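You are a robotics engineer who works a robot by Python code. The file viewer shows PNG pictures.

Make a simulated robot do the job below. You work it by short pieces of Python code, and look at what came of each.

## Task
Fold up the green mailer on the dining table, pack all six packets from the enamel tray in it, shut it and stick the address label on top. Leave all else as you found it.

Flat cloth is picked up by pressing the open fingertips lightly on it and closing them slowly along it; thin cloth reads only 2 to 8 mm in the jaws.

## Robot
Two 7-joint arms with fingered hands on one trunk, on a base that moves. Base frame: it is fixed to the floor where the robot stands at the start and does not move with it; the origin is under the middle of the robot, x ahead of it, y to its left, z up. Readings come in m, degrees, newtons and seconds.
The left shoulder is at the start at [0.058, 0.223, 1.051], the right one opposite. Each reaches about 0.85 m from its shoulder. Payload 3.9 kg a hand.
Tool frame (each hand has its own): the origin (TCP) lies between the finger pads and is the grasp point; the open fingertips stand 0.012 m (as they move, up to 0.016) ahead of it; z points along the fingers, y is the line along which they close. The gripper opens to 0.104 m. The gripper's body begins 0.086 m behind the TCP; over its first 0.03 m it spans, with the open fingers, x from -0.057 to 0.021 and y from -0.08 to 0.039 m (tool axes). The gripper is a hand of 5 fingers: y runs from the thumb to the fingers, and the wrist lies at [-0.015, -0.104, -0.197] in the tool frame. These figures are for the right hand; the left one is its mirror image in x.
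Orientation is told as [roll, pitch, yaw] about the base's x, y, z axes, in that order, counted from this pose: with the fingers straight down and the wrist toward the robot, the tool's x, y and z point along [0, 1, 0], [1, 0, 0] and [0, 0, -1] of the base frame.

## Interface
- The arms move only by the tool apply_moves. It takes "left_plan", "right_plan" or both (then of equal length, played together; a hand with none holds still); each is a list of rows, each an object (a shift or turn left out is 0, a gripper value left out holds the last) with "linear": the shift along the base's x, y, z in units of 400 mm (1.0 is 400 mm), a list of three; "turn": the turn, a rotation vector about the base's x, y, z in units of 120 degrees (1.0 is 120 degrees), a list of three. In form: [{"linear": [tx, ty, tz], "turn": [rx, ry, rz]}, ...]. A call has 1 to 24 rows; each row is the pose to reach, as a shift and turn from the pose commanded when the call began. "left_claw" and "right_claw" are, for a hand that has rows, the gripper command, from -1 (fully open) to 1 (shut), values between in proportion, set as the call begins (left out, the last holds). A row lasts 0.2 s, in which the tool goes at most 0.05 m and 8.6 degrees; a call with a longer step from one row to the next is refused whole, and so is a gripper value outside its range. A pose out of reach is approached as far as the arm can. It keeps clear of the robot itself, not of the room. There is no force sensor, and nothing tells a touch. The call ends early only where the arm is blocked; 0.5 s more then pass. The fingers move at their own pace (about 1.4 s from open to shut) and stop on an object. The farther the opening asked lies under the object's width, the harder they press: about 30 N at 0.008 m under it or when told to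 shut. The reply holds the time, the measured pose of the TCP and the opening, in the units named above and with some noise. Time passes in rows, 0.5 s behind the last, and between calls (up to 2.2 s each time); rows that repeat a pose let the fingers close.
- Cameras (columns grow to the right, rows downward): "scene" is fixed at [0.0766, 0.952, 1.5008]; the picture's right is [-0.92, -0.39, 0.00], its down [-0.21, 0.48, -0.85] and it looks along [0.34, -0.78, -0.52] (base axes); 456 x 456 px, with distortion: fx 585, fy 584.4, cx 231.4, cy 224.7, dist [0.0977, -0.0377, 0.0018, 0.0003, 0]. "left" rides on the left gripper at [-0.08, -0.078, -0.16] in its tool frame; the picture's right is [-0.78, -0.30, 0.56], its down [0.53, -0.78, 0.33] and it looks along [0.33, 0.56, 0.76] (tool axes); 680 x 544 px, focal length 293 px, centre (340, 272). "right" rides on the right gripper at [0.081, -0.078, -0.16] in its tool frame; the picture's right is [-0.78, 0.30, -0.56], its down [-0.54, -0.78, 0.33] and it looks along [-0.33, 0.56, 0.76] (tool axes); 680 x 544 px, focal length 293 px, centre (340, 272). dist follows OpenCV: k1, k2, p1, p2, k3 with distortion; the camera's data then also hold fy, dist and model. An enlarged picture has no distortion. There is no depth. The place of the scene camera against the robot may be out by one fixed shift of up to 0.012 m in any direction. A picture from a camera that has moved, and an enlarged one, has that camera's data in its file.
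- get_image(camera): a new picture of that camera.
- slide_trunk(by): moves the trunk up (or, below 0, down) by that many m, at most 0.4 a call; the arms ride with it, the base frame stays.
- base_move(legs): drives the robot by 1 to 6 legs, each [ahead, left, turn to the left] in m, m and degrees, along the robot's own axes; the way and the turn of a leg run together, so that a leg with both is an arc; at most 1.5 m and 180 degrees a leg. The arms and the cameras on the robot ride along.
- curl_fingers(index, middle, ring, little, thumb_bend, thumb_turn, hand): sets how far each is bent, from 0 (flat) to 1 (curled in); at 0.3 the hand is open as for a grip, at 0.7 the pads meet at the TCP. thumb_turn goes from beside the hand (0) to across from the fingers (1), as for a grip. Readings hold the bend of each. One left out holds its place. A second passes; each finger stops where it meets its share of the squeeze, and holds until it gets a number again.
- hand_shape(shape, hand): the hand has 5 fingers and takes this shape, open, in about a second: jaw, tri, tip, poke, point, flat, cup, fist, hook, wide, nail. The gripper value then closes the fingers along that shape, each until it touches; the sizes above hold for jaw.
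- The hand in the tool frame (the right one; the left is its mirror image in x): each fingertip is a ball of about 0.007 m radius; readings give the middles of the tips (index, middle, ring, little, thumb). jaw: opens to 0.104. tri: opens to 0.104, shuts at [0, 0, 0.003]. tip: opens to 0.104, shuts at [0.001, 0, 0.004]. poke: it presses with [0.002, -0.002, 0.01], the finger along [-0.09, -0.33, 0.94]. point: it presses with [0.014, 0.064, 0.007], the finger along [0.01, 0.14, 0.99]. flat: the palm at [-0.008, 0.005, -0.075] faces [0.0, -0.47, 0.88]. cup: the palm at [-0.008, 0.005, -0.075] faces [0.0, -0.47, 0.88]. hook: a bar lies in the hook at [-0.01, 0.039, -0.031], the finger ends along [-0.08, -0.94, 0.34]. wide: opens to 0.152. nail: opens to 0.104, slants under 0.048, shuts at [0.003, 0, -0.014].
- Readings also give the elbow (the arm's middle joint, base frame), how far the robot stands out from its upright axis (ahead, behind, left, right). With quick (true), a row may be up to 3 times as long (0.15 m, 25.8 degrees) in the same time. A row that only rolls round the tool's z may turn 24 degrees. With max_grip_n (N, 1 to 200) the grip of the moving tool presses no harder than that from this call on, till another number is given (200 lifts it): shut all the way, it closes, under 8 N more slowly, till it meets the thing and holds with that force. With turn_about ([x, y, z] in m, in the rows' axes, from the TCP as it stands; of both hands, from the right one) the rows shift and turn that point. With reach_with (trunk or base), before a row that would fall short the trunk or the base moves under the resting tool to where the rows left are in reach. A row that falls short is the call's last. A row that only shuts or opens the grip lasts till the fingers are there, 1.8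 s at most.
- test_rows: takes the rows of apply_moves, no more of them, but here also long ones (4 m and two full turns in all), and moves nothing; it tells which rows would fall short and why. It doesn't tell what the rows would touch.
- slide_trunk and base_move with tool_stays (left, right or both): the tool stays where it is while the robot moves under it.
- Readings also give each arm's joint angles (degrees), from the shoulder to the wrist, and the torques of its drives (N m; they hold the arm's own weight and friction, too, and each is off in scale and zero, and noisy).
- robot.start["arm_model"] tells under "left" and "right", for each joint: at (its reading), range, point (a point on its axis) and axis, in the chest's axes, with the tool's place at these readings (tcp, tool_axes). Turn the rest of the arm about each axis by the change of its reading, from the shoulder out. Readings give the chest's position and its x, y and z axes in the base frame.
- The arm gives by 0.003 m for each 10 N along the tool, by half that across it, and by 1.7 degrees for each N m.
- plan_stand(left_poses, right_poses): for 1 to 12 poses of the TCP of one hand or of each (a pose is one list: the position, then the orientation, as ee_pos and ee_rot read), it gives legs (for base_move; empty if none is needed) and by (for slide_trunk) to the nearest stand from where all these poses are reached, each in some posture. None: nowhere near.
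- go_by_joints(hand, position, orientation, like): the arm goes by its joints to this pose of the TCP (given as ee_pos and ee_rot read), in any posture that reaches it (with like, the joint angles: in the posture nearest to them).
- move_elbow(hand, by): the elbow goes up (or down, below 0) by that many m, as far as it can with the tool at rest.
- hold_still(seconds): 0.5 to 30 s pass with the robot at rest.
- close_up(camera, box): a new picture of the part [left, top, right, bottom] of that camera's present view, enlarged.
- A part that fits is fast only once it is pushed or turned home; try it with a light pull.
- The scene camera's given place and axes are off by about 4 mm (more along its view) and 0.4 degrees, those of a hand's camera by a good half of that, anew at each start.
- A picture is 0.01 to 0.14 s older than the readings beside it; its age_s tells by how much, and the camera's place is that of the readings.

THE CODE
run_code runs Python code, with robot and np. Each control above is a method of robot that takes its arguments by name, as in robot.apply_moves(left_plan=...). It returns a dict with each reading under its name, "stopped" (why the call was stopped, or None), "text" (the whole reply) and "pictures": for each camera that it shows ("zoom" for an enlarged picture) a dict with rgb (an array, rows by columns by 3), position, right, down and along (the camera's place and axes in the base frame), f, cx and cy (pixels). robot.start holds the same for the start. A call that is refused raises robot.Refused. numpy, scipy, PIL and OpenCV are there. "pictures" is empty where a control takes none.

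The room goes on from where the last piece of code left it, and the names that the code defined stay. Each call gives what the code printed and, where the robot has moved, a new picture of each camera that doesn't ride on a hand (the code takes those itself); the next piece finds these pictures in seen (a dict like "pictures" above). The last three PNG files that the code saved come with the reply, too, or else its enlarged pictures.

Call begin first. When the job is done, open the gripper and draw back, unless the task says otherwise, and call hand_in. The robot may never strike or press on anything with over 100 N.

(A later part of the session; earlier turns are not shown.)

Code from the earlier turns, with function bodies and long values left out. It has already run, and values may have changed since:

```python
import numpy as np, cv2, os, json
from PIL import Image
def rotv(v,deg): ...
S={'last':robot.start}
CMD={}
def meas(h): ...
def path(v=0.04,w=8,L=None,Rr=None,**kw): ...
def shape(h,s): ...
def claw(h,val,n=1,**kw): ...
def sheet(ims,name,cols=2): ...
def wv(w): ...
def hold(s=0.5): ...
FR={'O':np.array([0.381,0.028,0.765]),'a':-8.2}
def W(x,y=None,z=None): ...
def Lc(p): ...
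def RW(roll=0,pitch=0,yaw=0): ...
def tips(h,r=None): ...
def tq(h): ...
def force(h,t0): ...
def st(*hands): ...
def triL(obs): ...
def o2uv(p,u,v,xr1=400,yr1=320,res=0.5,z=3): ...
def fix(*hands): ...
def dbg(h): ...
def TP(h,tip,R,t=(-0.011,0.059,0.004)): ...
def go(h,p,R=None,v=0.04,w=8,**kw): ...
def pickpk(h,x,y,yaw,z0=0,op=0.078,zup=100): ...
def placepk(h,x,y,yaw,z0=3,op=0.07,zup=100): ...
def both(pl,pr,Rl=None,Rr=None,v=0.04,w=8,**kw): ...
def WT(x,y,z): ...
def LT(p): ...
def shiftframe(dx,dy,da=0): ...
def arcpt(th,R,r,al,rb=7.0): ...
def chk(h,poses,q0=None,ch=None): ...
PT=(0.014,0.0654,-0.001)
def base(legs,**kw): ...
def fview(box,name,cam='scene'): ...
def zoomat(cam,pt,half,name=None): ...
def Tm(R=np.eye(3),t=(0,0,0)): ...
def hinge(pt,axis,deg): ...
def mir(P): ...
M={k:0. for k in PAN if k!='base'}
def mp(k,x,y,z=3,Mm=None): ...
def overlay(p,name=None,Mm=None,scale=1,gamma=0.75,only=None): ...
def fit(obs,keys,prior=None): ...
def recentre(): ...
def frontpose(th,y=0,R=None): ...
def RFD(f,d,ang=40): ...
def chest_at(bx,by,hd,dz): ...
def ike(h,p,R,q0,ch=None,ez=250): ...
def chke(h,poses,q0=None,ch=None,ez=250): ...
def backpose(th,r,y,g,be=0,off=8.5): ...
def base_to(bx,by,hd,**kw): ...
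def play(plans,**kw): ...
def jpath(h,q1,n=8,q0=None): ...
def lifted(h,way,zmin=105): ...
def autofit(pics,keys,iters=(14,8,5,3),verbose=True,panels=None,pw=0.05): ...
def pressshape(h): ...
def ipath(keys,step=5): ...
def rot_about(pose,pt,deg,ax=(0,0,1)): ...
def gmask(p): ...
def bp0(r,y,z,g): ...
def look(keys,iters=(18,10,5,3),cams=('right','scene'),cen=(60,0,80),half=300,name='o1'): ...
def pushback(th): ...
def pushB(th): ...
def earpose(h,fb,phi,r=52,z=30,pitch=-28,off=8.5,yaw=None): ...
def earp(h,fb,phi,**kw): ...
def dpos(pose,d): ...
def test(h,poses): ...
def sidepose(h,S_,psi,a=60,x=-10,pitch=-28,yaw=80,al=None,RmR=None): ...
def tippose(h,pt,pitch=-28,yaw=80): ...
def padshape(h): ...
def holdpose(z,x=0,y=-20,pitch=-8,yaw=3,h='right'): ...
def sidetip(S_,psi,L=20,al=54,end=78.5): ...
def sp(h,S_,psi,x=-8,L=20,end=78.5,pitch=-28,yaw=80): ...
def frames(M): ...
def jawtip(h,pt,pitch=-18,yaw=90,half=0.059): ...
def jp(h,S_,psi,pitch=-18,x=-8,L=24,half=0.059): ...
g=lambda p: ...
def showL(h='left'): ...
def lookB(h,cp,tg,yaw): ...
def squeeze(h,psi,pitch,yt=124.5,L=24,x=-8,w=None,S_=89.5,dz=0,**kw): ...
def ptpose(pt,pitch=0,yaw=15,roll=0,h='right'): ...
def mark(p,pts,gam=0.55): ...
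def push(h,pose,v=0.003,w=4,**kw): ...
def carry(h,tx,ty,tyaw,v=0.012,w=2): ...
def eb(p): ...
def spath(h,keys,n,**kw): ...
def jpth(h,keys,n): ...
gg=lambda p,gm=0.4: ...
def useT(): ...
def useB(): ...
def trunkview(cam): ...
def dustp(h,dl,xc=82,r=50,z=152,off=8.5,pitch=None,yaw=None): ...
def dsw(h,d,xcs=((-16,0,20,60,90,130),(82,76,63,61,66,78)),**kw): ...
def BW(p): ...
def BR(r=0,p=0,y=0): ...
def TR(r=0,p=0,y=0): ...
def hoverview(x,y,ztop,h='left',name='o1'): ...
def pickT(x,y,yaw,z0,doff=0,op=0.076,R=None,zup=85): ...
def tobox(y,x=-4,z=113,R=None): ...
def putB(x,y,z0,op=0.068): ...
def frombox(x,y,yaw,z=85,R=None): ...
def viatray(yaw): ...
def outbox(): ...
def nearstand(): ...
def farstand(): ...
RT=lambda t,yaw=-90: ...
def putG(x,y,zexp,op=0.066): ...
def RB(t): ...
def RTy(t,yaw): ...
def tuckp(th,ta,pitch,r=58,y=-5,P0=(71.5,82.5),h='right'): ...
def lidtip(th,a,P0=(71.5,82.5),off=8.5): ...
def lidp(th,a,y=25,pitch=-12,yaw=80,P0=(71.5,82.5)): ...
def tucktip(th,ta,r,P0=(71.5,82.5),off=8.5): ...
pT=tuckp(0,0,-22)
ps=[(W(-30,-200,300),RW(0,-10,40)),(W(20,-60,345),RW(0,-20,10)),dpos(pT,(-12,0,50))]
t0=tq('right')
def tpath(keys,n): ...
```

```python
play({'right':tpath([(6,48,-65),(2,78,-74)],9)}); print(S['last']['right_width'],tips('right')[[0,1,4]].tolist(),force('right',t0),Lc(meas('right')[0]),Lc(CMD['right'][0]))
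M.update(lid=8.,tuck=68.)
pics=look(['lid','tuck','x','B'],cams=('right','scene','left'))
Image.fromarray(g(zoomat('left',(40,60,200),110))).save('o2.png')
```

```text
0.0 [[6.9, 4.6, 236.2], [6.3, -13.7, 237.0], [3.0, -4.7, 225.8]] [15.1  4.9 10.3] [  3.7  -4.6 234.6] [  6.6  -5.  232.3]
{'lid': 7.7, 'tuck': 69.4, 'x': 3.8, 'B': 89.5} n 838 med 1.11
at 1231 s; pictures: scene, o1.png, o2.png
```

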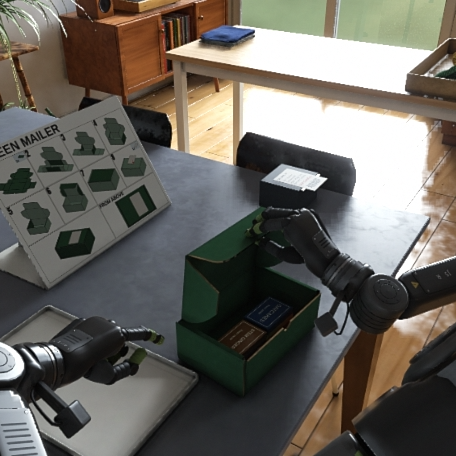

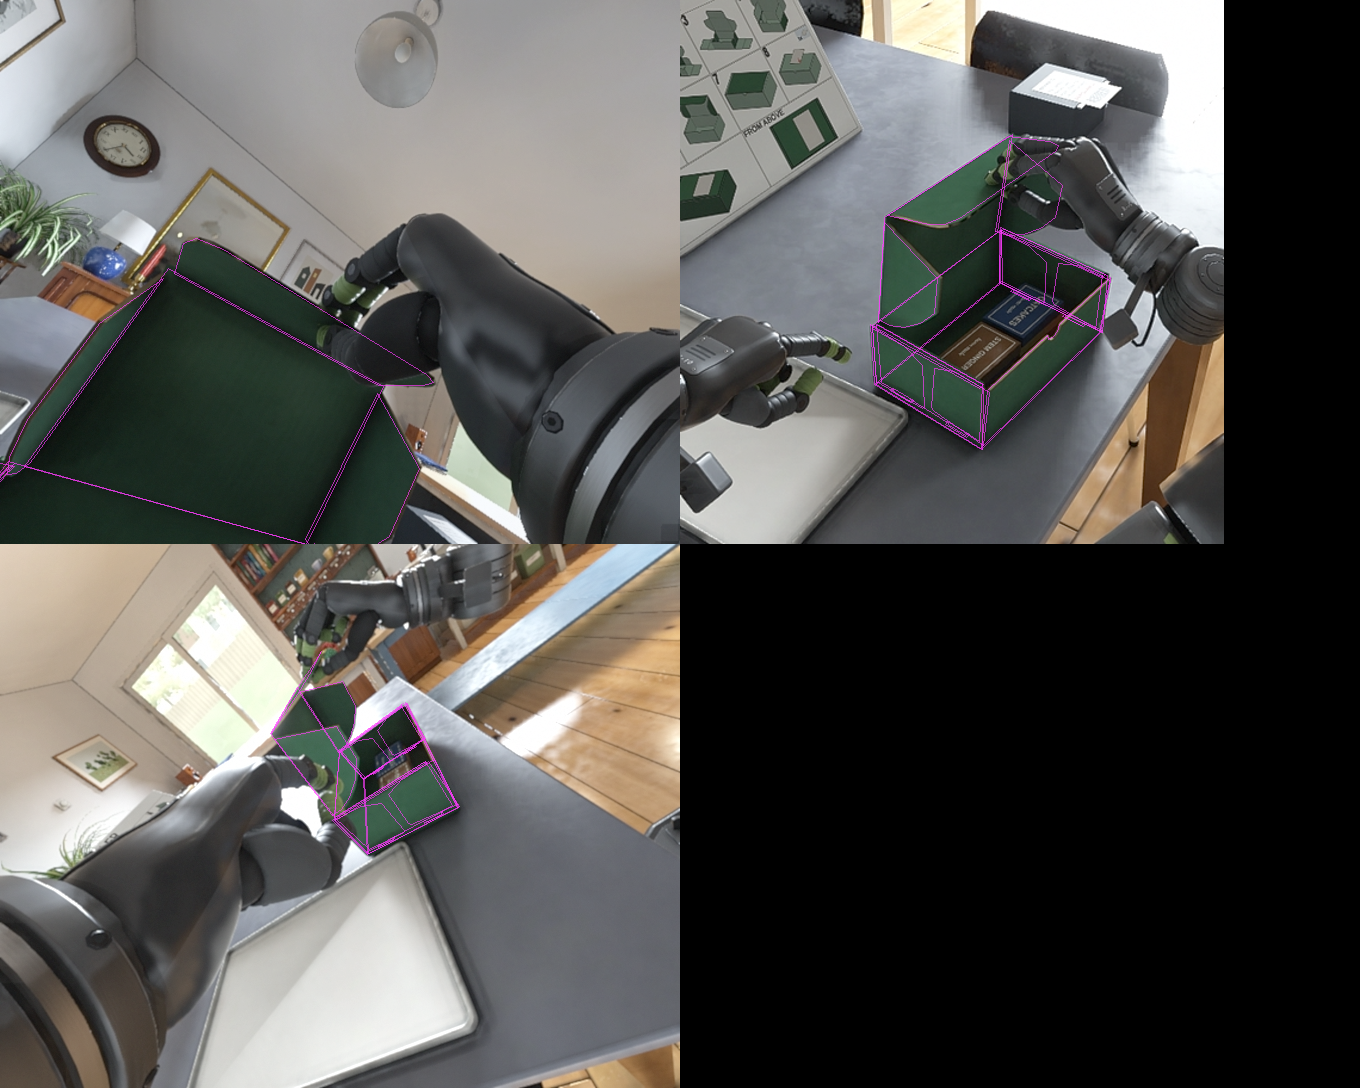

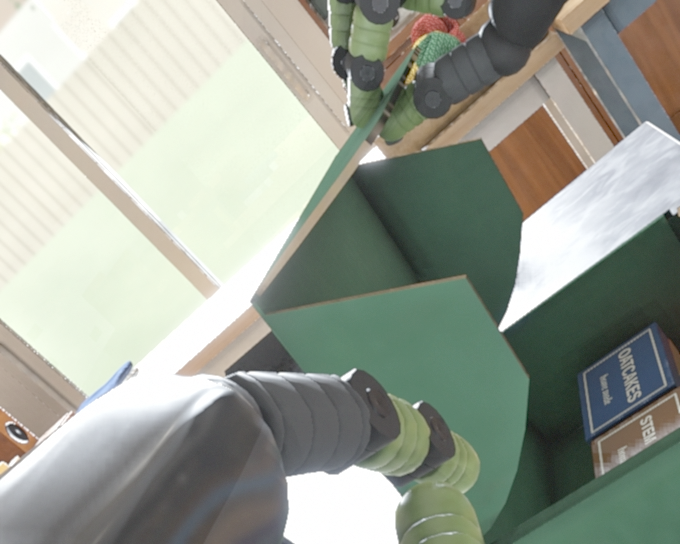

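```python
play({'right':tpath([(2,78,-74),(2,114,-85)],11)}); print(S['last']['right_width'],tips('right')[[0,1,4]].tolist(),force('right',t0),Lc(meas('right')[0]),Lc(CMD['right'][0]))
M.update(lid=7.,tuck=106.)
pics=look(['lid','tuck','x','B'],cams=('right','scene','left'),name='o2')
play({'right':tpath([(2,114,-85),(0,70,-70)],10)}); print(force('right',t0))
claw('right',wv(0.045),n=4,max_grip_n=200)
p,R=CMD['right']; path(Rr=[(p-R[:,2]*0.06,R)],v=0.02)
M.update(lid=3.,tuck=68.)
pics=look(['lid','tuck','x','y','yaw','B'],cams=('right','scene','left'))
```

```text
0.0 [[8.8, 4.6, 207.1], [8.4, -13.6, 209.5], [8.0, -3.9, 196.0]] [ 9.   6.1 21. ] [  4.8  -3.8 206. ] [ 11.5  -5.  196.3]
{'lid': 6.2, 'tuck': 105.0, 'x': 4.7, 'B': 90.5} n 865 med 0.93
[15.9  4.6  4.7]
{'lid': 5.0, 'tuck': 64.3, 'x': 4.4, 'y': -3.2, 'yaw': 0.9, 'B': 89.2} n 929 med 1.01
at 1239 s; pictures: scene, o2.png, o1.png
```

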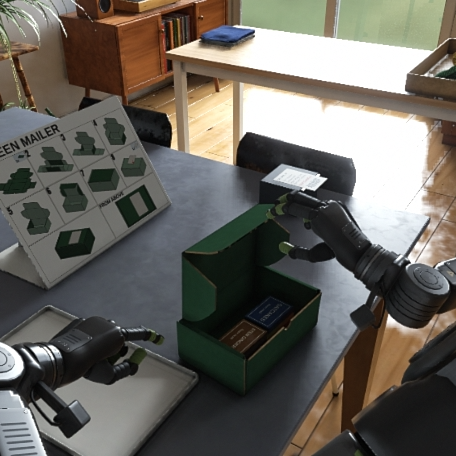

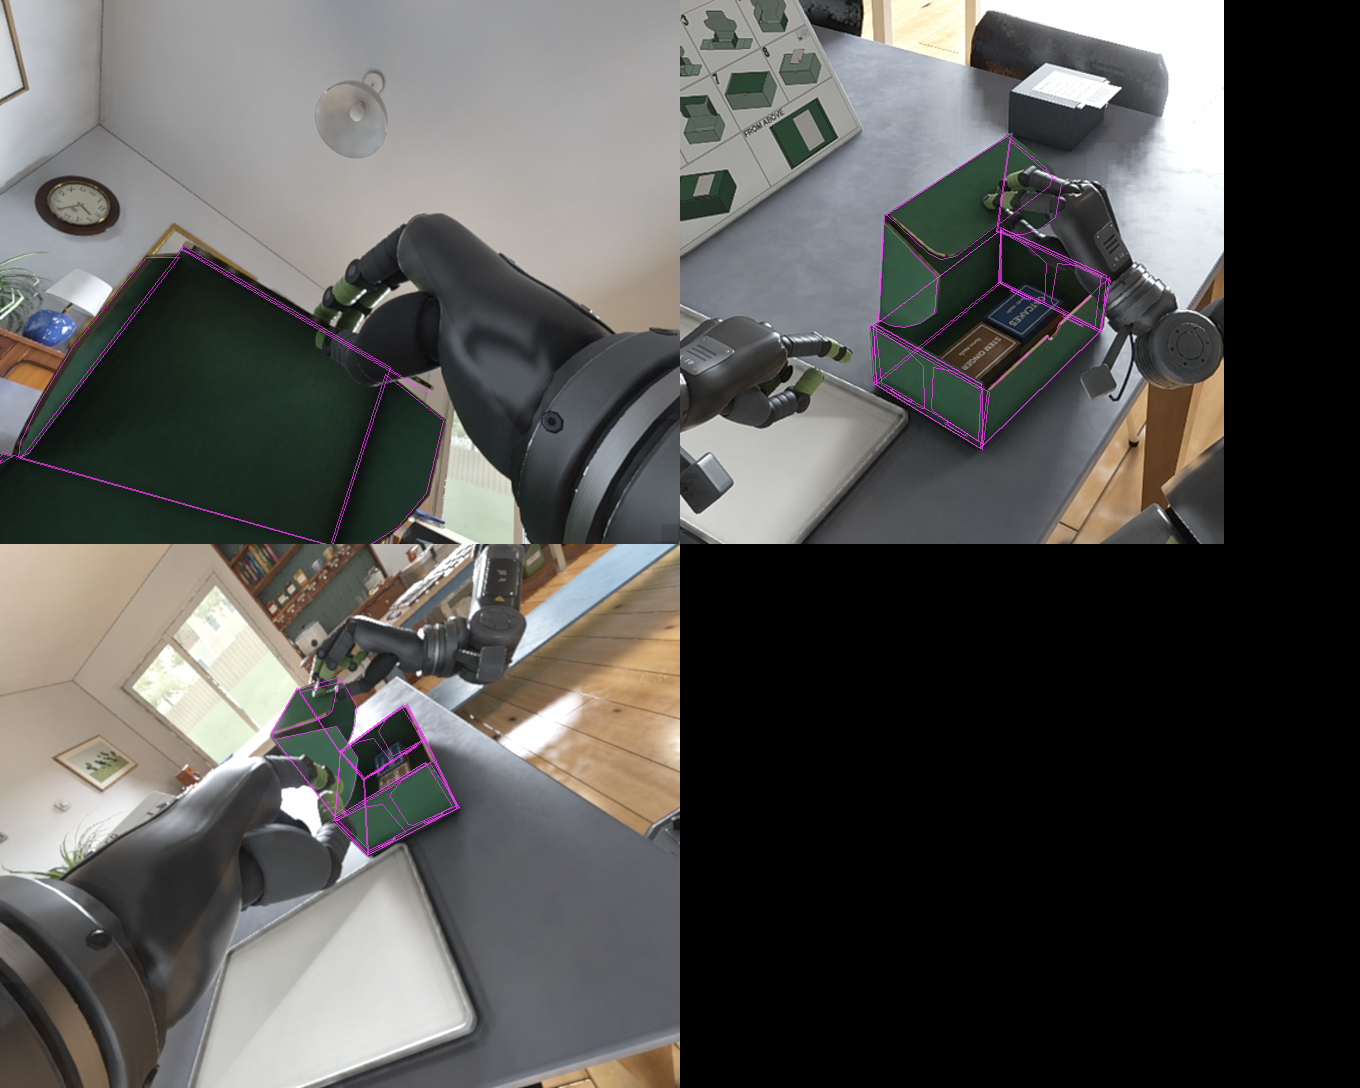

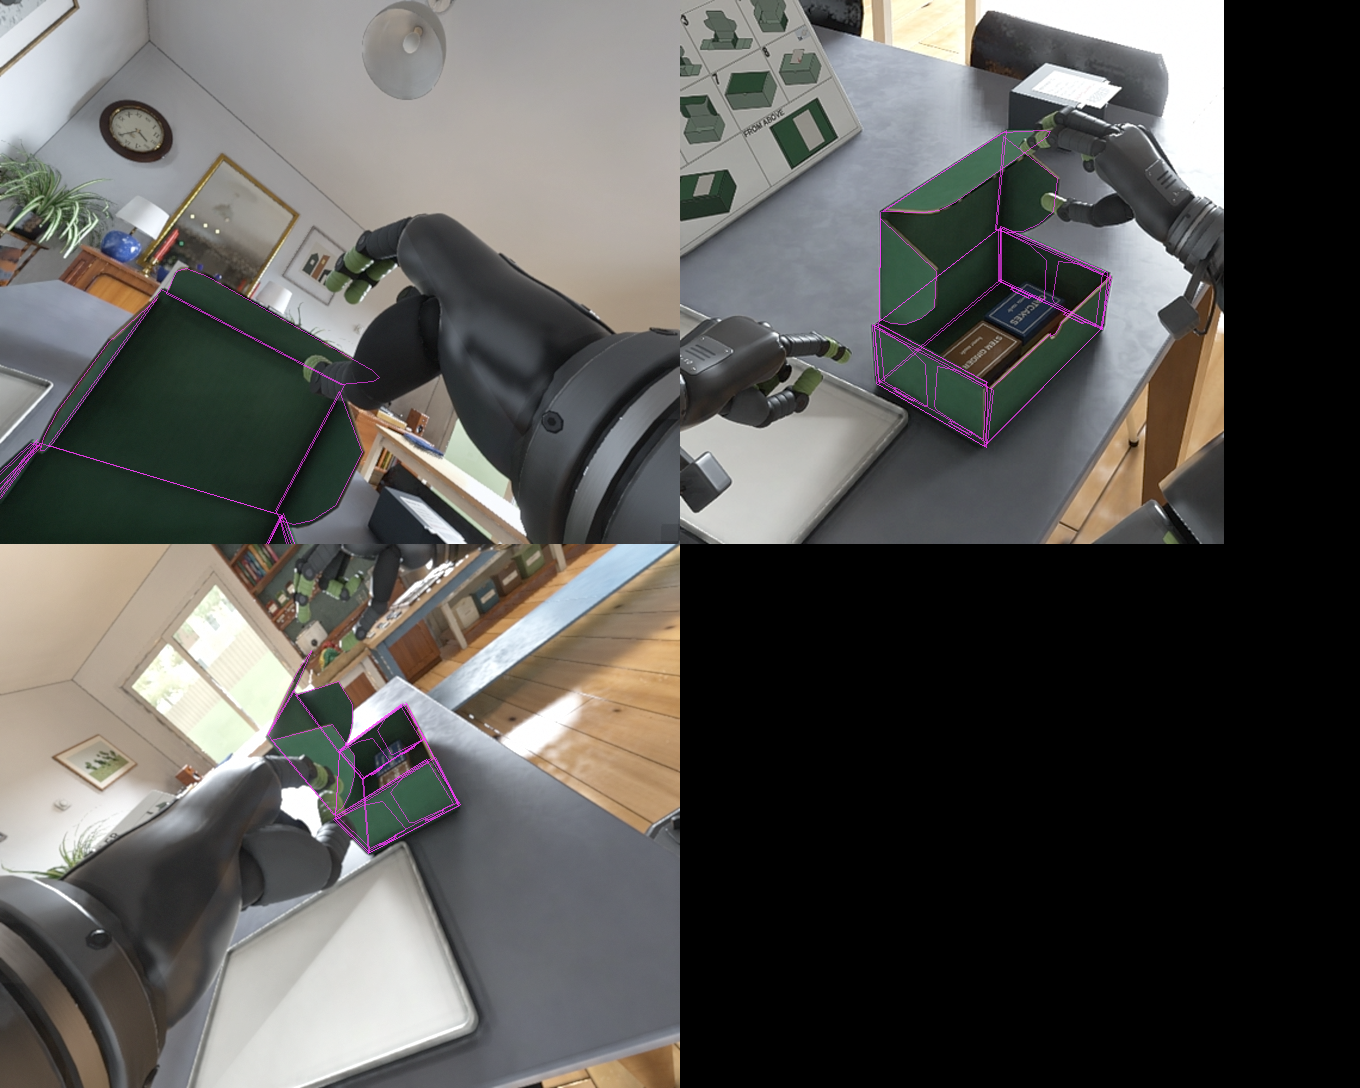

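```python
M.update(y=-1.5,yaw=0.5); recentre(); BOX=dict(O=FR['O'].copy(),a=FR['a'])
def tkp(th,ta,r,y=5,pitch=-50,yaw=30,P0=(71.5,82.5),off=8.5):
    x,z=tucktip(th,ta,r,P0,off); R=RW(0,pitch,yaw); return TP('right',(x,y,z),R,PT),R
RW0=(W(-170,-70,170),RW(0,-45,32))
print('right'); chk('right',[RW0,tkp(50,60,48),tkp(50,98,48),tkp(70,100,40)])
pL=lidp(-8,122,y=15,pitch=-12,yaw=88)
print('left'); chk('left',[dpos(pL,(0,170,-10)),pL,lidp(50,88,y=15,yaw=84),lidp(92,80,y=15,yaw=80)])
```

```text
frame in table coords [-38.2 168.6   0. ] -6.738320228121651
right
   [-170.  -70.  170.] [ 32.  75. -78. 138. -62. -29. 113.] 6 0.0 elbow [-494.8 -434.5  344.3]
   [-111.7  -27.8  112.7] [ 30.  56. -78. 121. -71. -33. 116.] 23 0.0 elbow [-445.8 -391.7  259.9]
   [-96.4 -27.8  84.9] [ 30.  53. -79. 114. -78. -32. 123.] 30 0.0 elbow [-437.5 -380.7  246.2]
   [-103.2  -27.8   41.4] [ 28.  50. -82. 107. -88. -35. 132.] 37 0.0 elbow [-436.5 -369.5  231.6]
left
   [108.7 249.2 177.6] [ 61.  35. -40.  59.  98. -83. -69.] 32 0.0 elbow [-172.2  464.8  303.1]
   [108.7  79.2 187.6] [ 65.  19. -46.  58.  90. -74. -56.] 41 0.0 elbow [-140.1  371.1  304.6]
   [ 16.8  79.9 131. ] [ 49.  29. -47.  87.  81. -64. -40.] 51 0.0 elbow [-194.2  432.9  241.8]
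   [-6.  80.2 73.6] [ 41.  30. -48.  90.  75. -57. -37.] 53 0.0 elbow [-223.1  443.2  214.8]
at 1239 s; pictures: none, as the robot has not moved
```

```python
R_=RW(0,-50,30); RW0=(TP('right',(-140,5,150),R_,PT),R_)
path(Rr=[(W(-110,-30,200),RW(0,-58,15))],v=0.03); shape('right','point')
path(Rr=[RW0],L=[dpos(pL,(0,170,-10))],v=0.03); fix('left','right')
path(L=[pL],v=0.025); fix('left'); print(tips('left')[0]); tl0=tq('left'); t0=tq('right')
def lpath(keys,n,**kw):
    t=np.linspace(0,len(keys)-1,n+1)[1:]; K=np.array(keys,float); f=lambda u,j:np.interp(u,range(len(K)),K[:,j])
    return [lidp(f(u,0),f(u,1),y=15,yaw=np.interp(f(u,0),[0,90],[88,80]),**kw) for u in t]
play({'left':lpath([(-8,122),(4,122),(26,106)],14)}); print(tips('left')[0],lidtip(26,106),force('left',tl0))
M.update(lid=24.,B=90.5)
pics=look(['lid','x','B'],cams=('right','scene','left'))
```

```text
[ 97.2  17.4 198.7]
[ 29.7  16.5 178.9] (np.float64(32.672407833900714), np.float64(181.4983236554189)) [-0.2  0.8  4.5]
{'lid': 29.6, 'x': 0.9, 'B': 88.9} n 1079 med 1.09
at 1252 s; pictures: scene, o1.png
```

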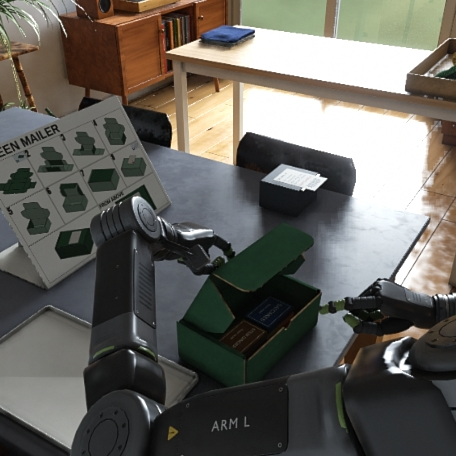

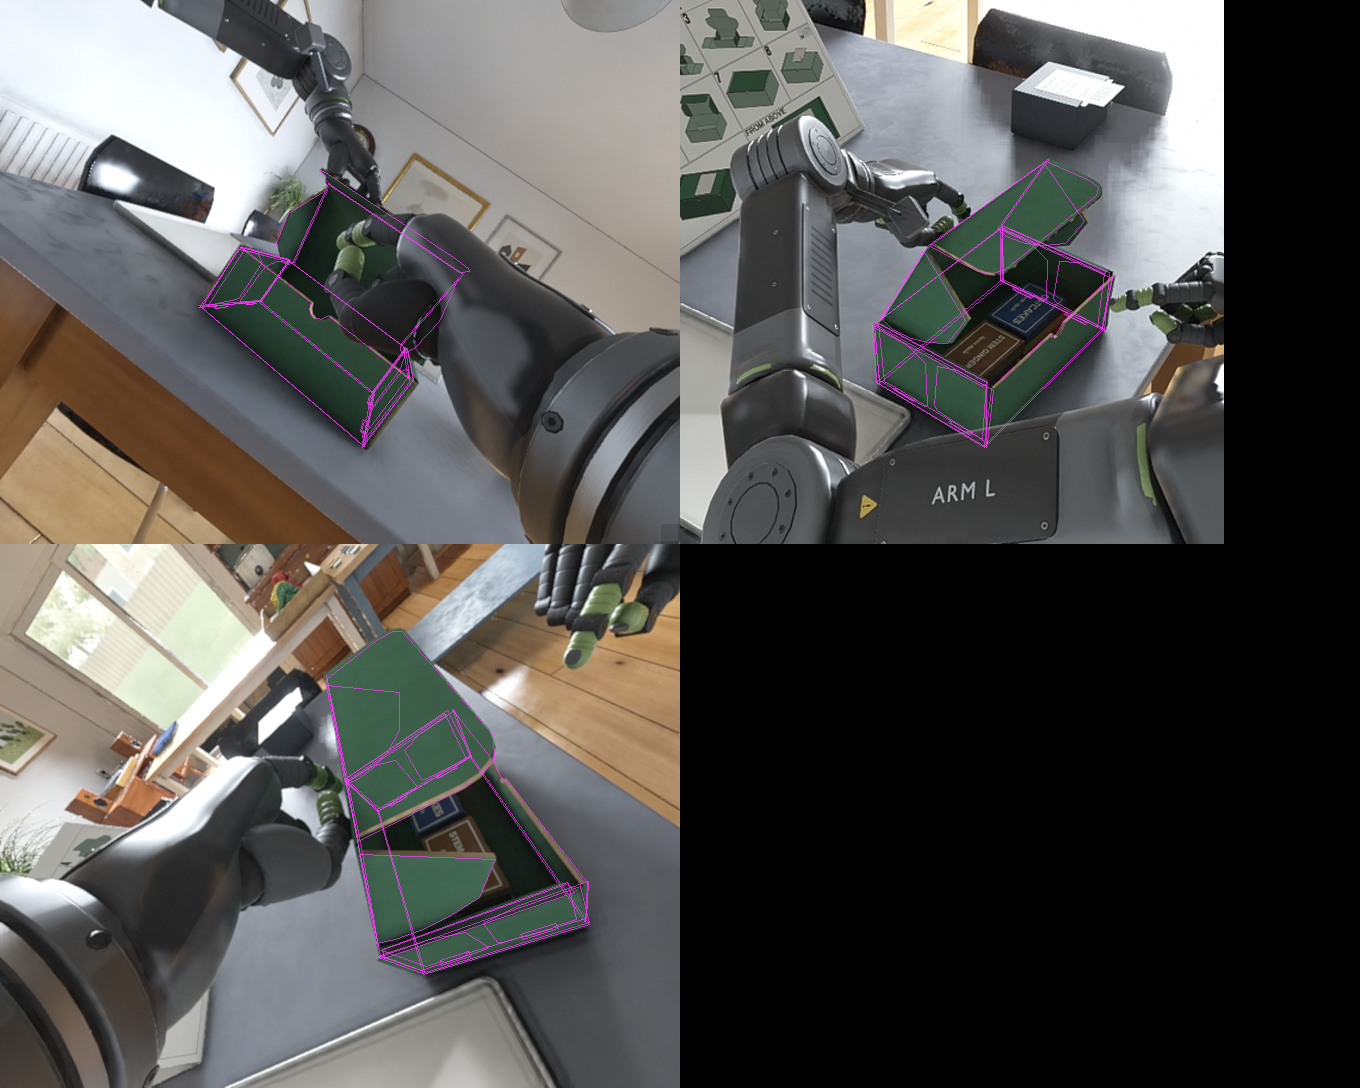

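```python
play({'left':lpath([(26,106),(46,94)],9)}); print(tips('left')[0],lidtip(46,94),force('left',tl0))
M.update(lid=49.,B=89.5)
pics=look(['lid','x','B','tuck'],cams=('right','scene','left'))
a=zoomat('left',(20,104,90),60); c=zoomat('scene',(20,-104,90),60); sheet([g(a),g(c)],'o2')
print(mp('lid',153,0,1.5),mp('tuck',292,0,1.5),mp('tuck',367,0,1.5))
```

```text
[  7.2  18.6 153.1] (np.float64(9.786654917068276), np.float64(153.91227512602427)) [0.  0.3 5.4]
{'lid': 46.7, 'x': -0.0, 'B': 89.7, 'tuck': 66.6} n 876 med 1.07
[72.3689  0.     82.499 ] [-28.338    0.     178.3068] [-97.3788   0.     149.0089]
at 1254 s; pictures: scene, o1.png, o2.png
```

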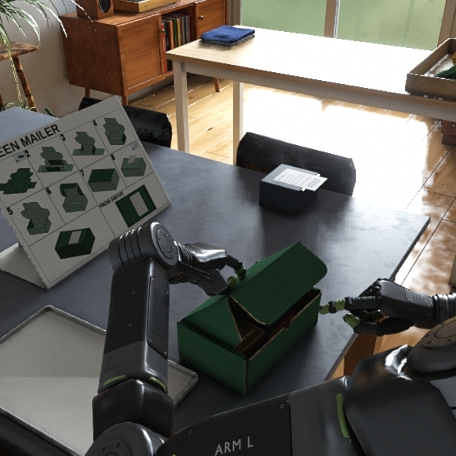

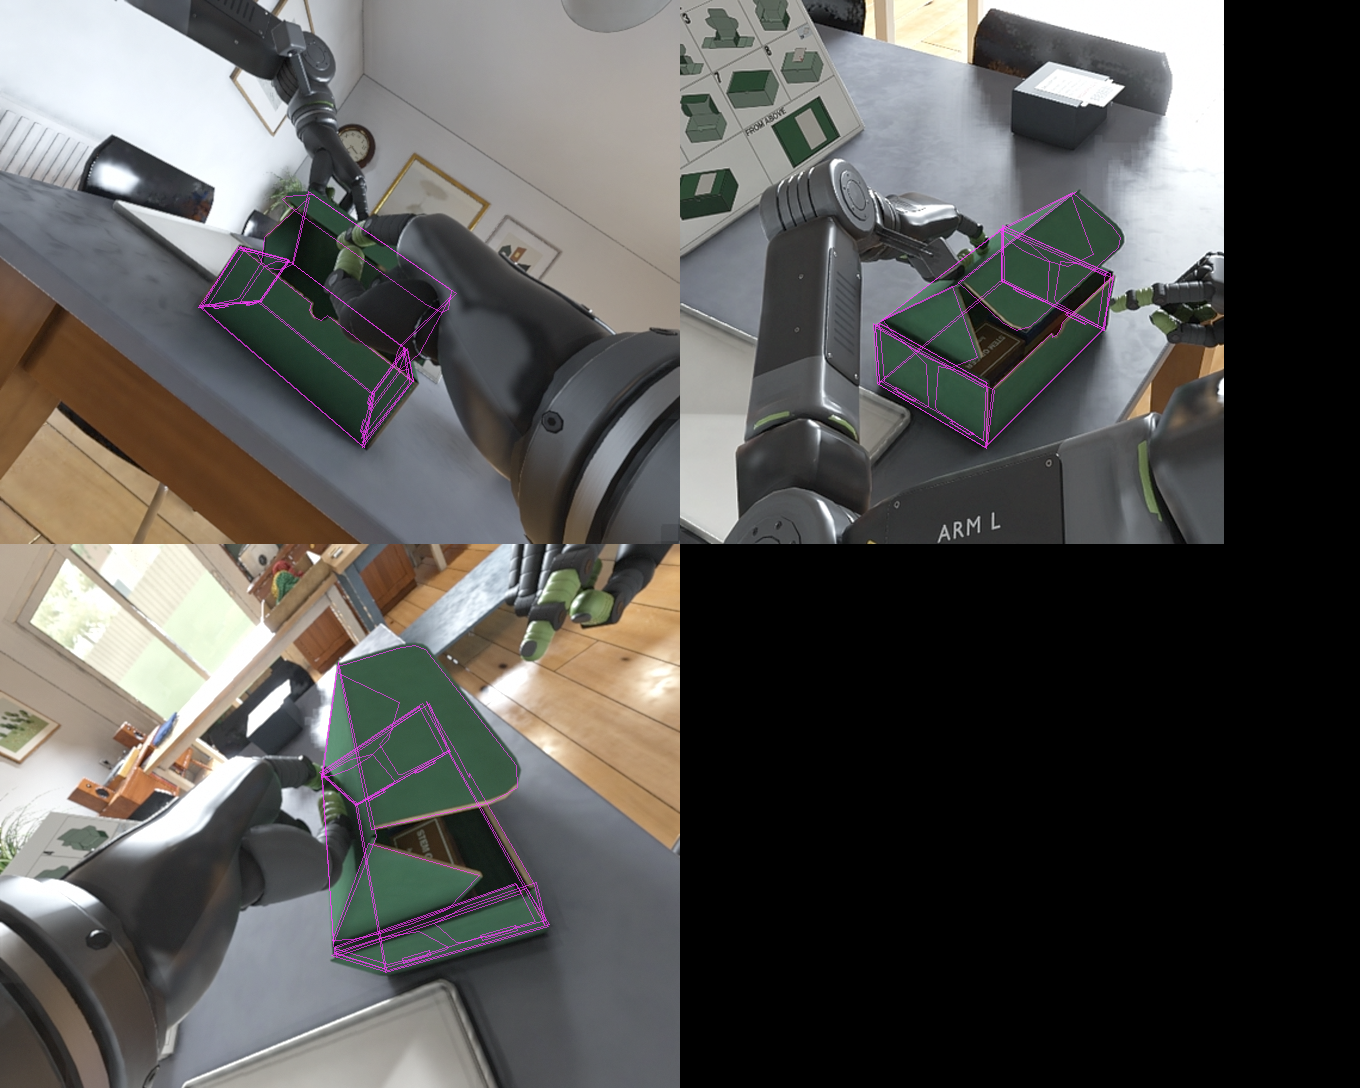

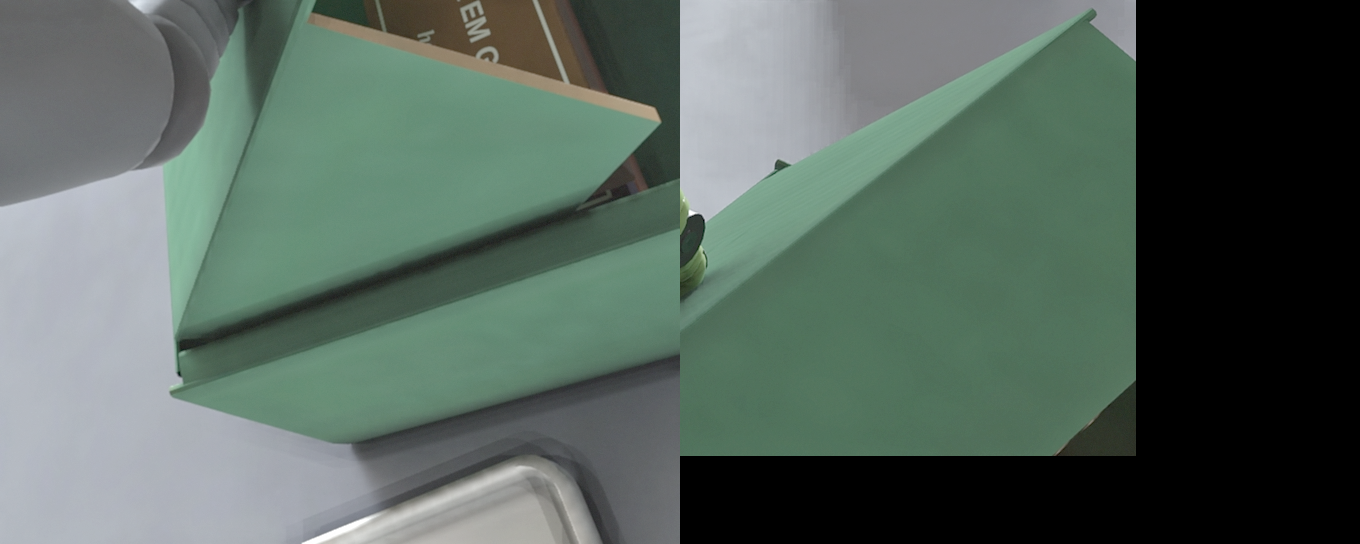

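```python
P0=(72.3,82.5)
path(Rr=[(TP('right',(-125,8,188),R_,PT),R_),tkp(46.5,50,50,y=10,P0=P0)],v=0.02); fix('right'); print(tips('right')[0]); t0=tq('right')
def kpath(keys,n):
    t=np.linspace(0,len(keys)-1,n+1)[1:]; K=np.array(keys,float); f=lambda u,j:np.interp(u,range(len(K)),K[:,j])
    return [tkp(f(u,0),f(u,1),f(u,2),y=10,P0=P0,pitch=np.interp(f(u,0)+f(u,1),[110,160],[-50,-58])) for u in t]
play({'right':kpath([(46.5,50,50),(46.5,88,47)],10)}); print(tips('right')[0],tucktip(46.5,88,47,P0),force('right',t0),force('left',tl0))
M.update(tuck=86.)
pics=look(['lid','x','B','tuck'],cams=('right','scene','left'))
print(mp('lid',153,0,1.5),mp('tuck',292,0,1.5),mp('tuck',367,0,1.5))
```

```text
[-80.6  10.  179.4]
[-70.6  11.5 154.1] (np.float64(-68.00753742750325), np.float64(151.30117941714934)) [-3.1  0.6  2.5] [-1.2  1.9  3.8]
{'lid': 46.8, 'x': -0.1, 'B': 90.2, 'tuck': 82.0} n 841 med 1.14
[71.6944  0.     82.4997] [-29.9069   0.     177.3584] [-88.2308   0.     130.2062]
at 1259 s; pictures: scene, o1.png
```

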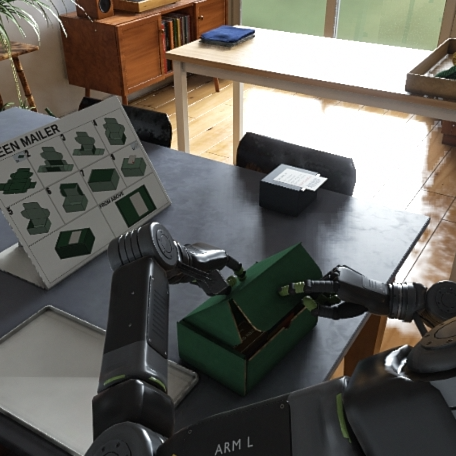

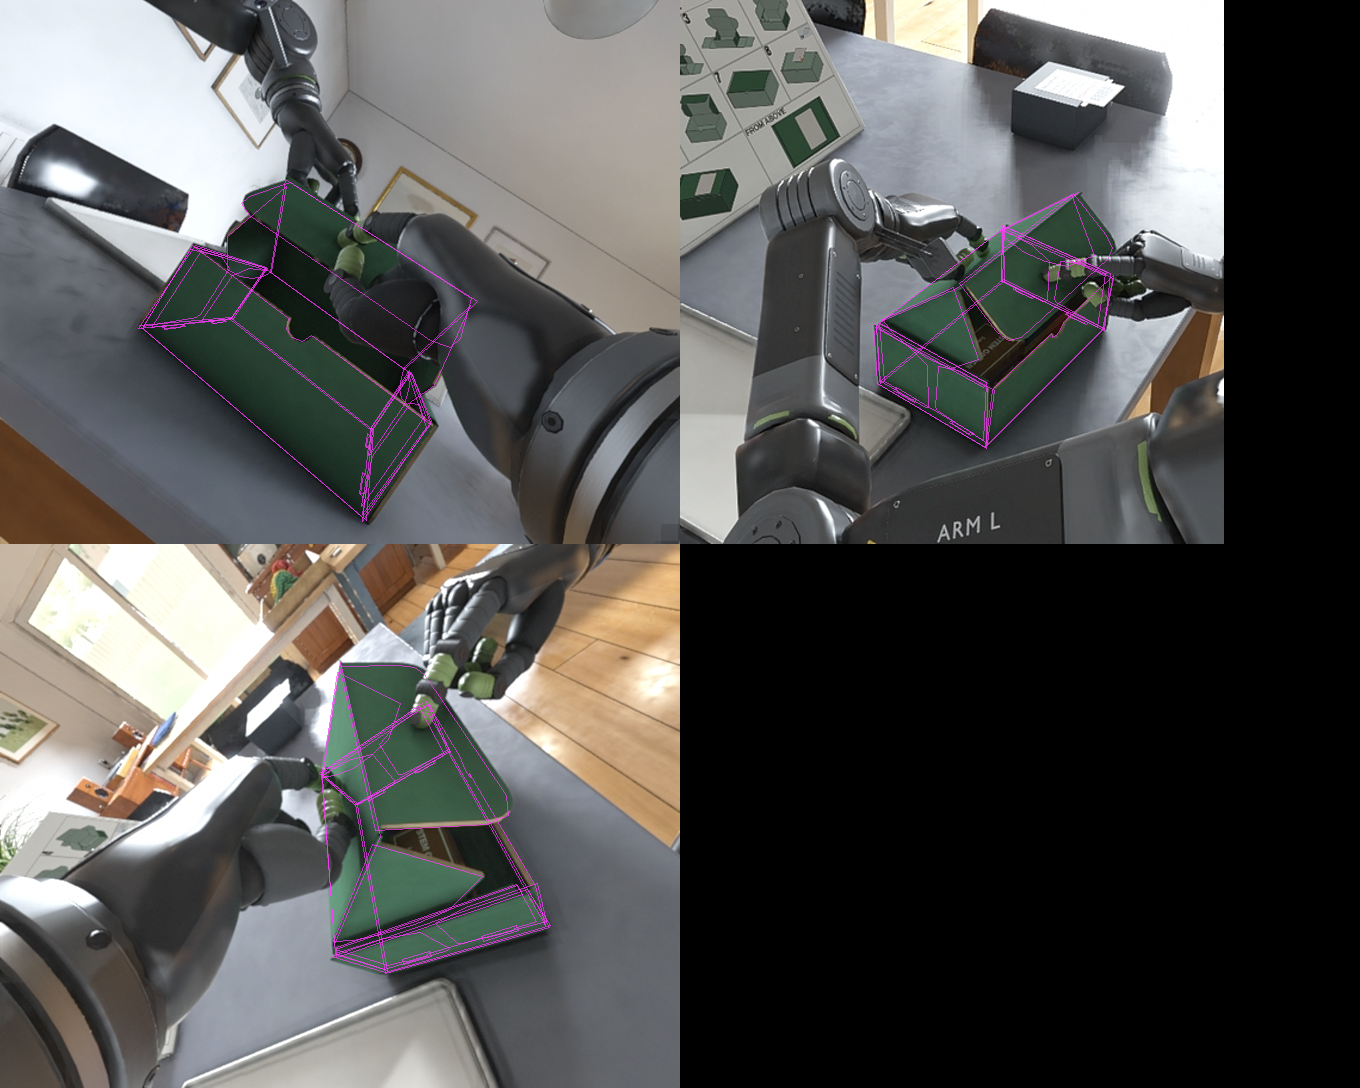

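```python
play({'right':kpath([(46.5,88,47),(47,100,45),(53,109,43)],10),'left':lpath([(46,94),(46.5,94),(52.5,92)],10)})
print(tips('right')[0],tucktip(53,109,43,P0),force('right',t0),force('left',tl0))
M.update(tuck=101.,lid=53.)
pics=look(['lid','x','B','tuck'],cams=('right','scene','left'))
print(mp('lid',153,0,1.5),mp('tuck',292,0,1.5),mp('tuck',367,0,1.5),mp('F',-153.5,50,3))
Image.fromarray(g(zoomat('left',(-65,90,95),40))).save('o2.png')
```

```text
[-62.4  11.  126.8] (np.float64(-60.08204704320526), np.float64(127.88350246963019)) [-5.   0.2  2.7] [-0.6  0.9  3.7]
{'lid': 54.5, 'x': 4.1, 'B': 90.6, 'tuck': 99.2} n 829 med 1.13
[75.237   0.     82.4955] [-38.8172   0.     161.9476] [-71.3487   0.      94.3702] [-73.5148  50.      82.8206]
at 1261 s; pictures: scene, o1.png, o2.png
```

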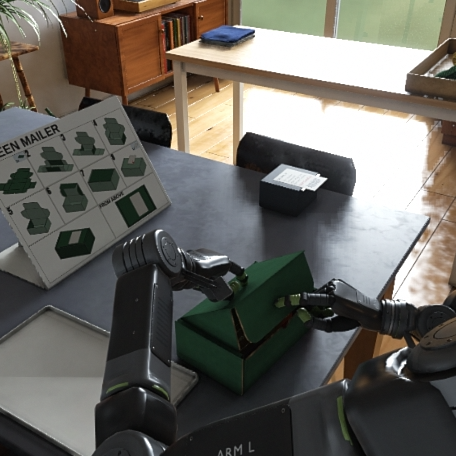

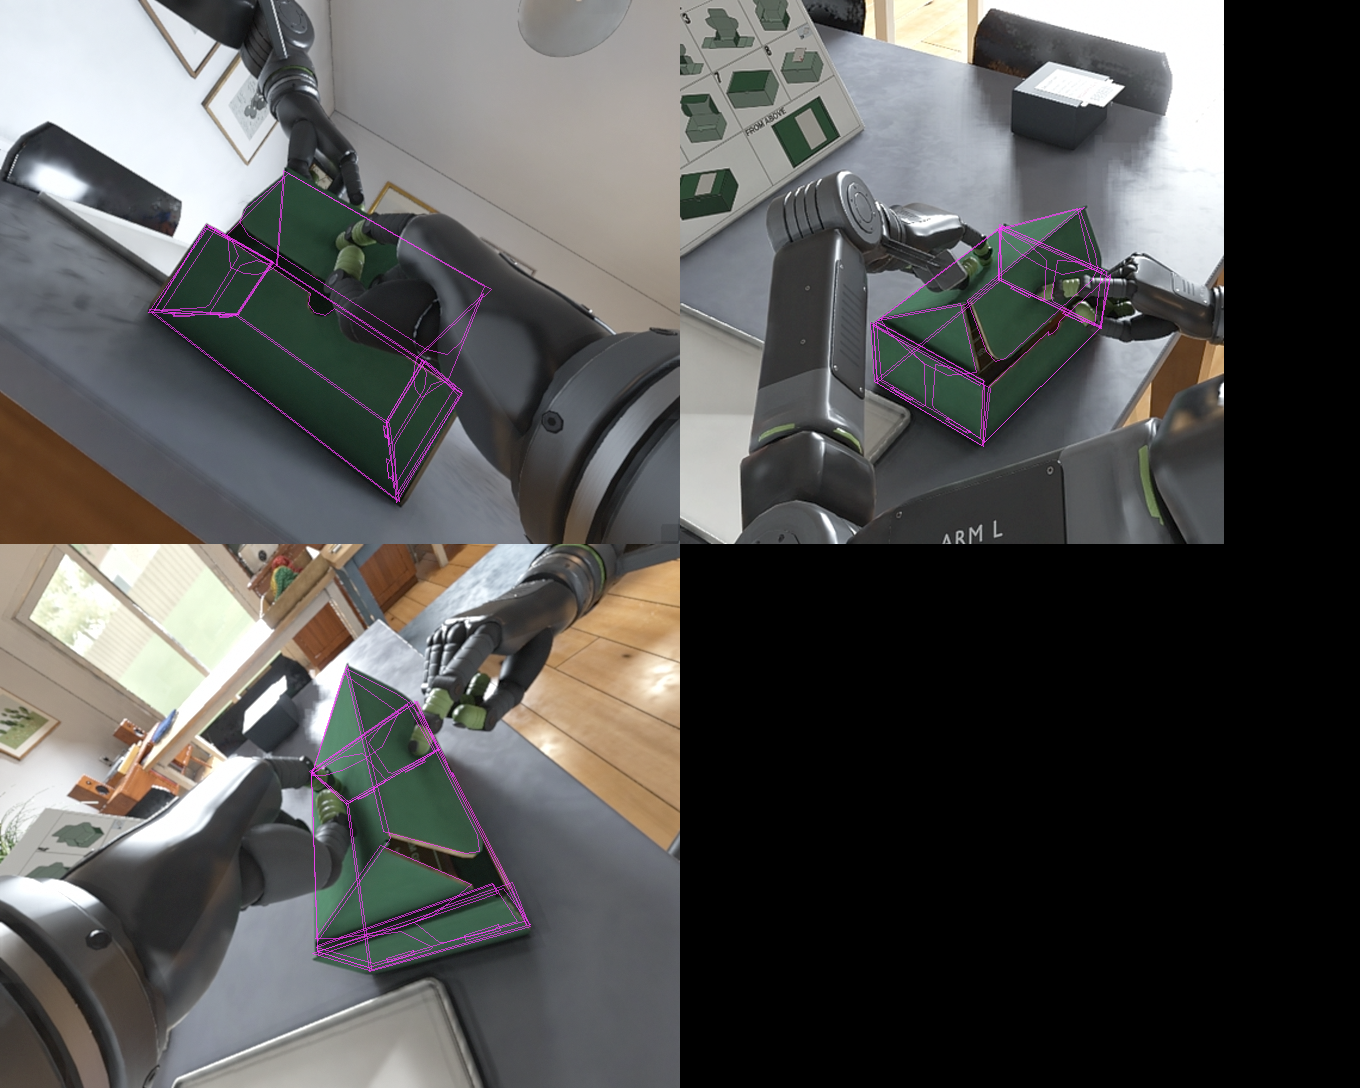

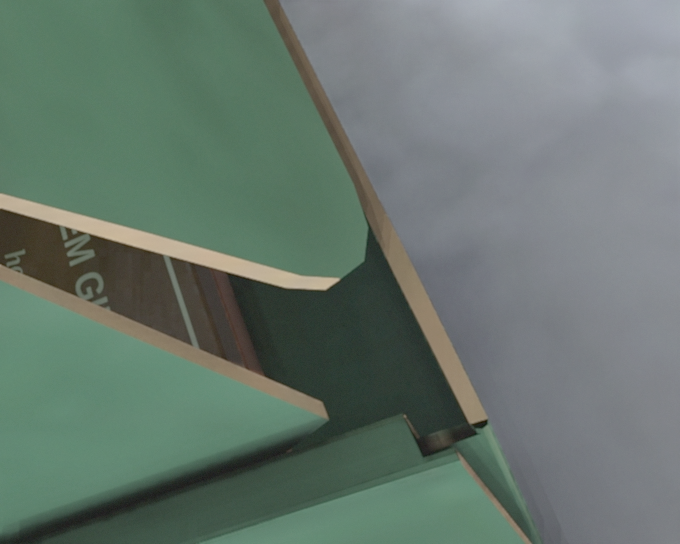

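```python
play({'right':kpath([(53,109,43),(54,116,42),(57,116,42)],6),'left':lpath([(52.5,92),(53.5,91),(56.5,90)],6)})
print(tips('right')[0],force('right',t0),force('left',tl0))
M.update(tuck=103.,lid=58.5)
pics=look(['lid','x','B','tuck'],cams=('right','scene','left'))
print(mp('lid',153,0,1.5),mp('tuck',292,0,1.5),mp('tuck',367,0,1.5),mp('F',-153.5,50,3))
sheet([g(zoomat('left',(-65,90,90),40)),g(zoomat('left',(-68,-70,88),40))],'o2')
```

```text
[-60.5   8.8 117.1] [-4.6  1.1  0.6] [-0.2  3.3  6.8]
{'lid': 58.5, 'x': 9.0, 'B': 90.6, 'tuck': 102.9} n 674 med 1.02
[80.1832  0.     82.4959] [-39.0095   0.     154.0087] [-62.2334   0.      82.695 ] [-68.6117  50.      82.8206]
at 1263 s; pictures: scene, o1.png, o2.png
```

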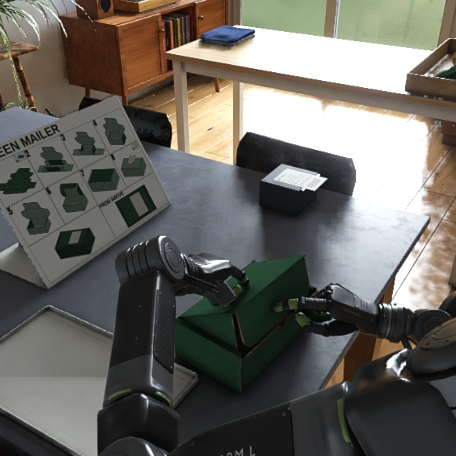

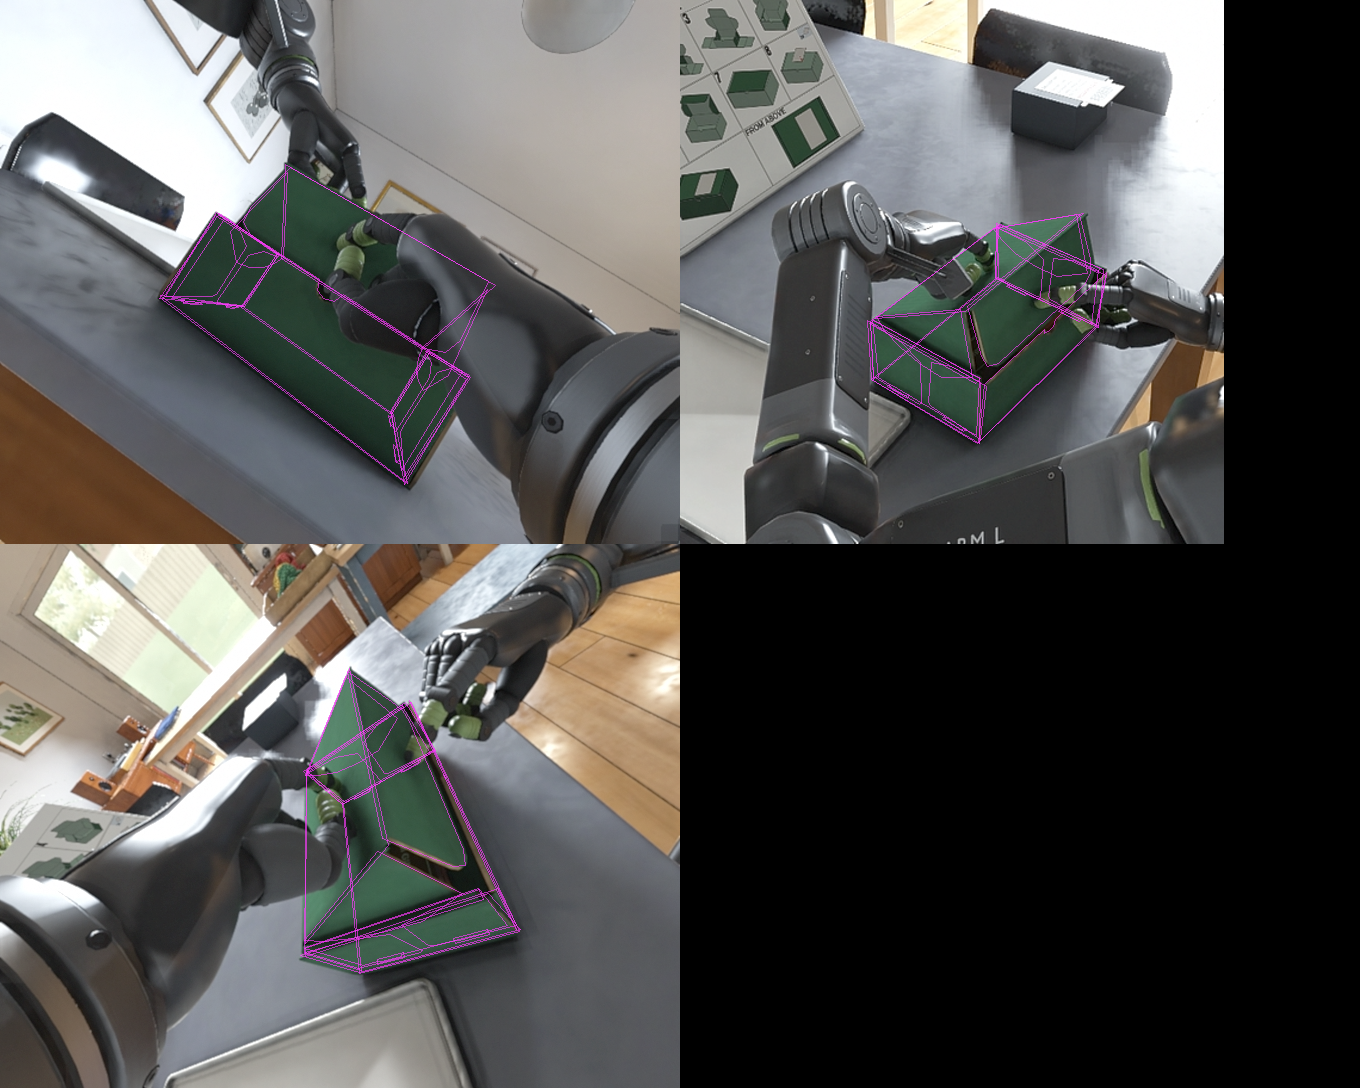

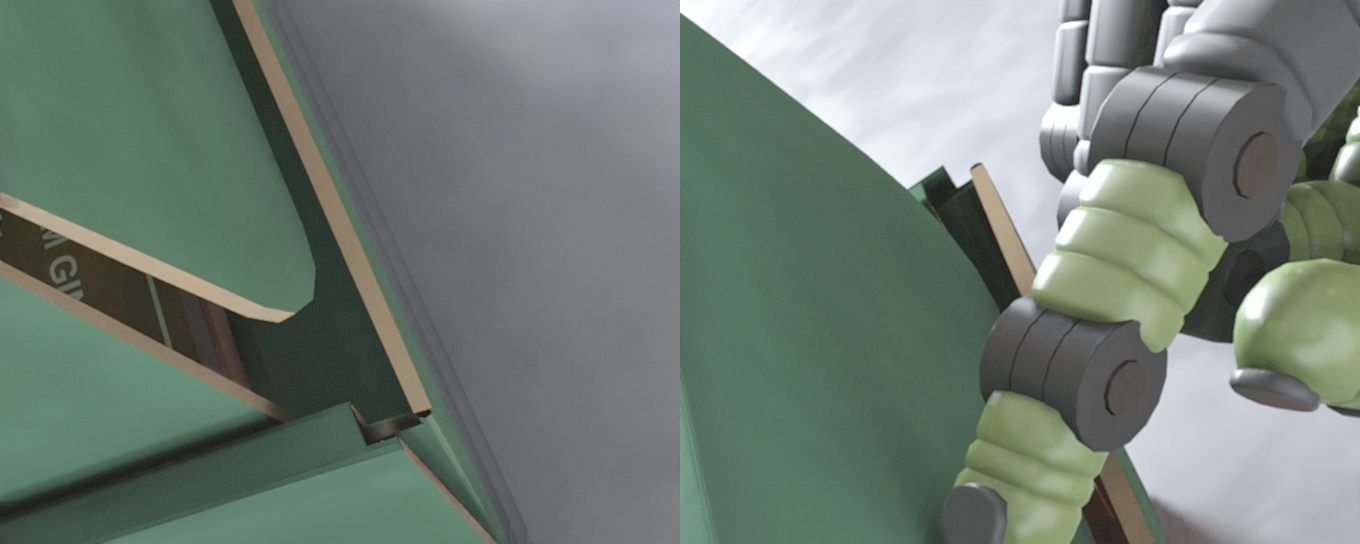

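```python
HG=np.array([80.2,0,82.5])
def orbit(h,deg,dr=0):
    "move the fingertip about the lid hinge, hand orientation kept"
    p,R=CMD[h]; t=np.array(PT)*([1,1,1] if h=='right' else [-1,1,1]); tip=Lc(p+R@t); v=tip-HG; v2=rotv([0,-1,0],deg)@v
    rr=np.hypot(v2[0],v2[2]); v2[[0,2]]*=(rr+dr)/rr
    return (W(HG+v2)-R@t,R)
play({h:[orbit(h,d) for d in np.linspace(1.3,8,6)] for h in ('left','right')})
print(tips('right')[0],tips('left')[0],force('right',t0),force('left',tl0))
M.update(tuck=103.,lid=66.5)
pics=look(['lid','x','B','tuck'],cams=('right','scene','left'))
print(mp('lid',153,0,1.5),mp('tuck',292,0,1.5),mp('tuck',367,0,1.5),mp('F',-153.5,50,3))
```

```text
[-65.   10.4  98.7] [ -9.5  19.4 125. ] [-4.4 -0.2  0.3] [1.1 1.  6.3]
{'lid': 65.0, 'x': 8.4, 'B': 91.6, 'tuck': 107.9} n 735 med 1.13
[78.0618  0.     82.4672] [-49.5555   0.     137.5564] [-56.6403   0.      62.8918] [-69.2415  50.      82.8206]
at 1265 s; pictures: scene, o1.png
```

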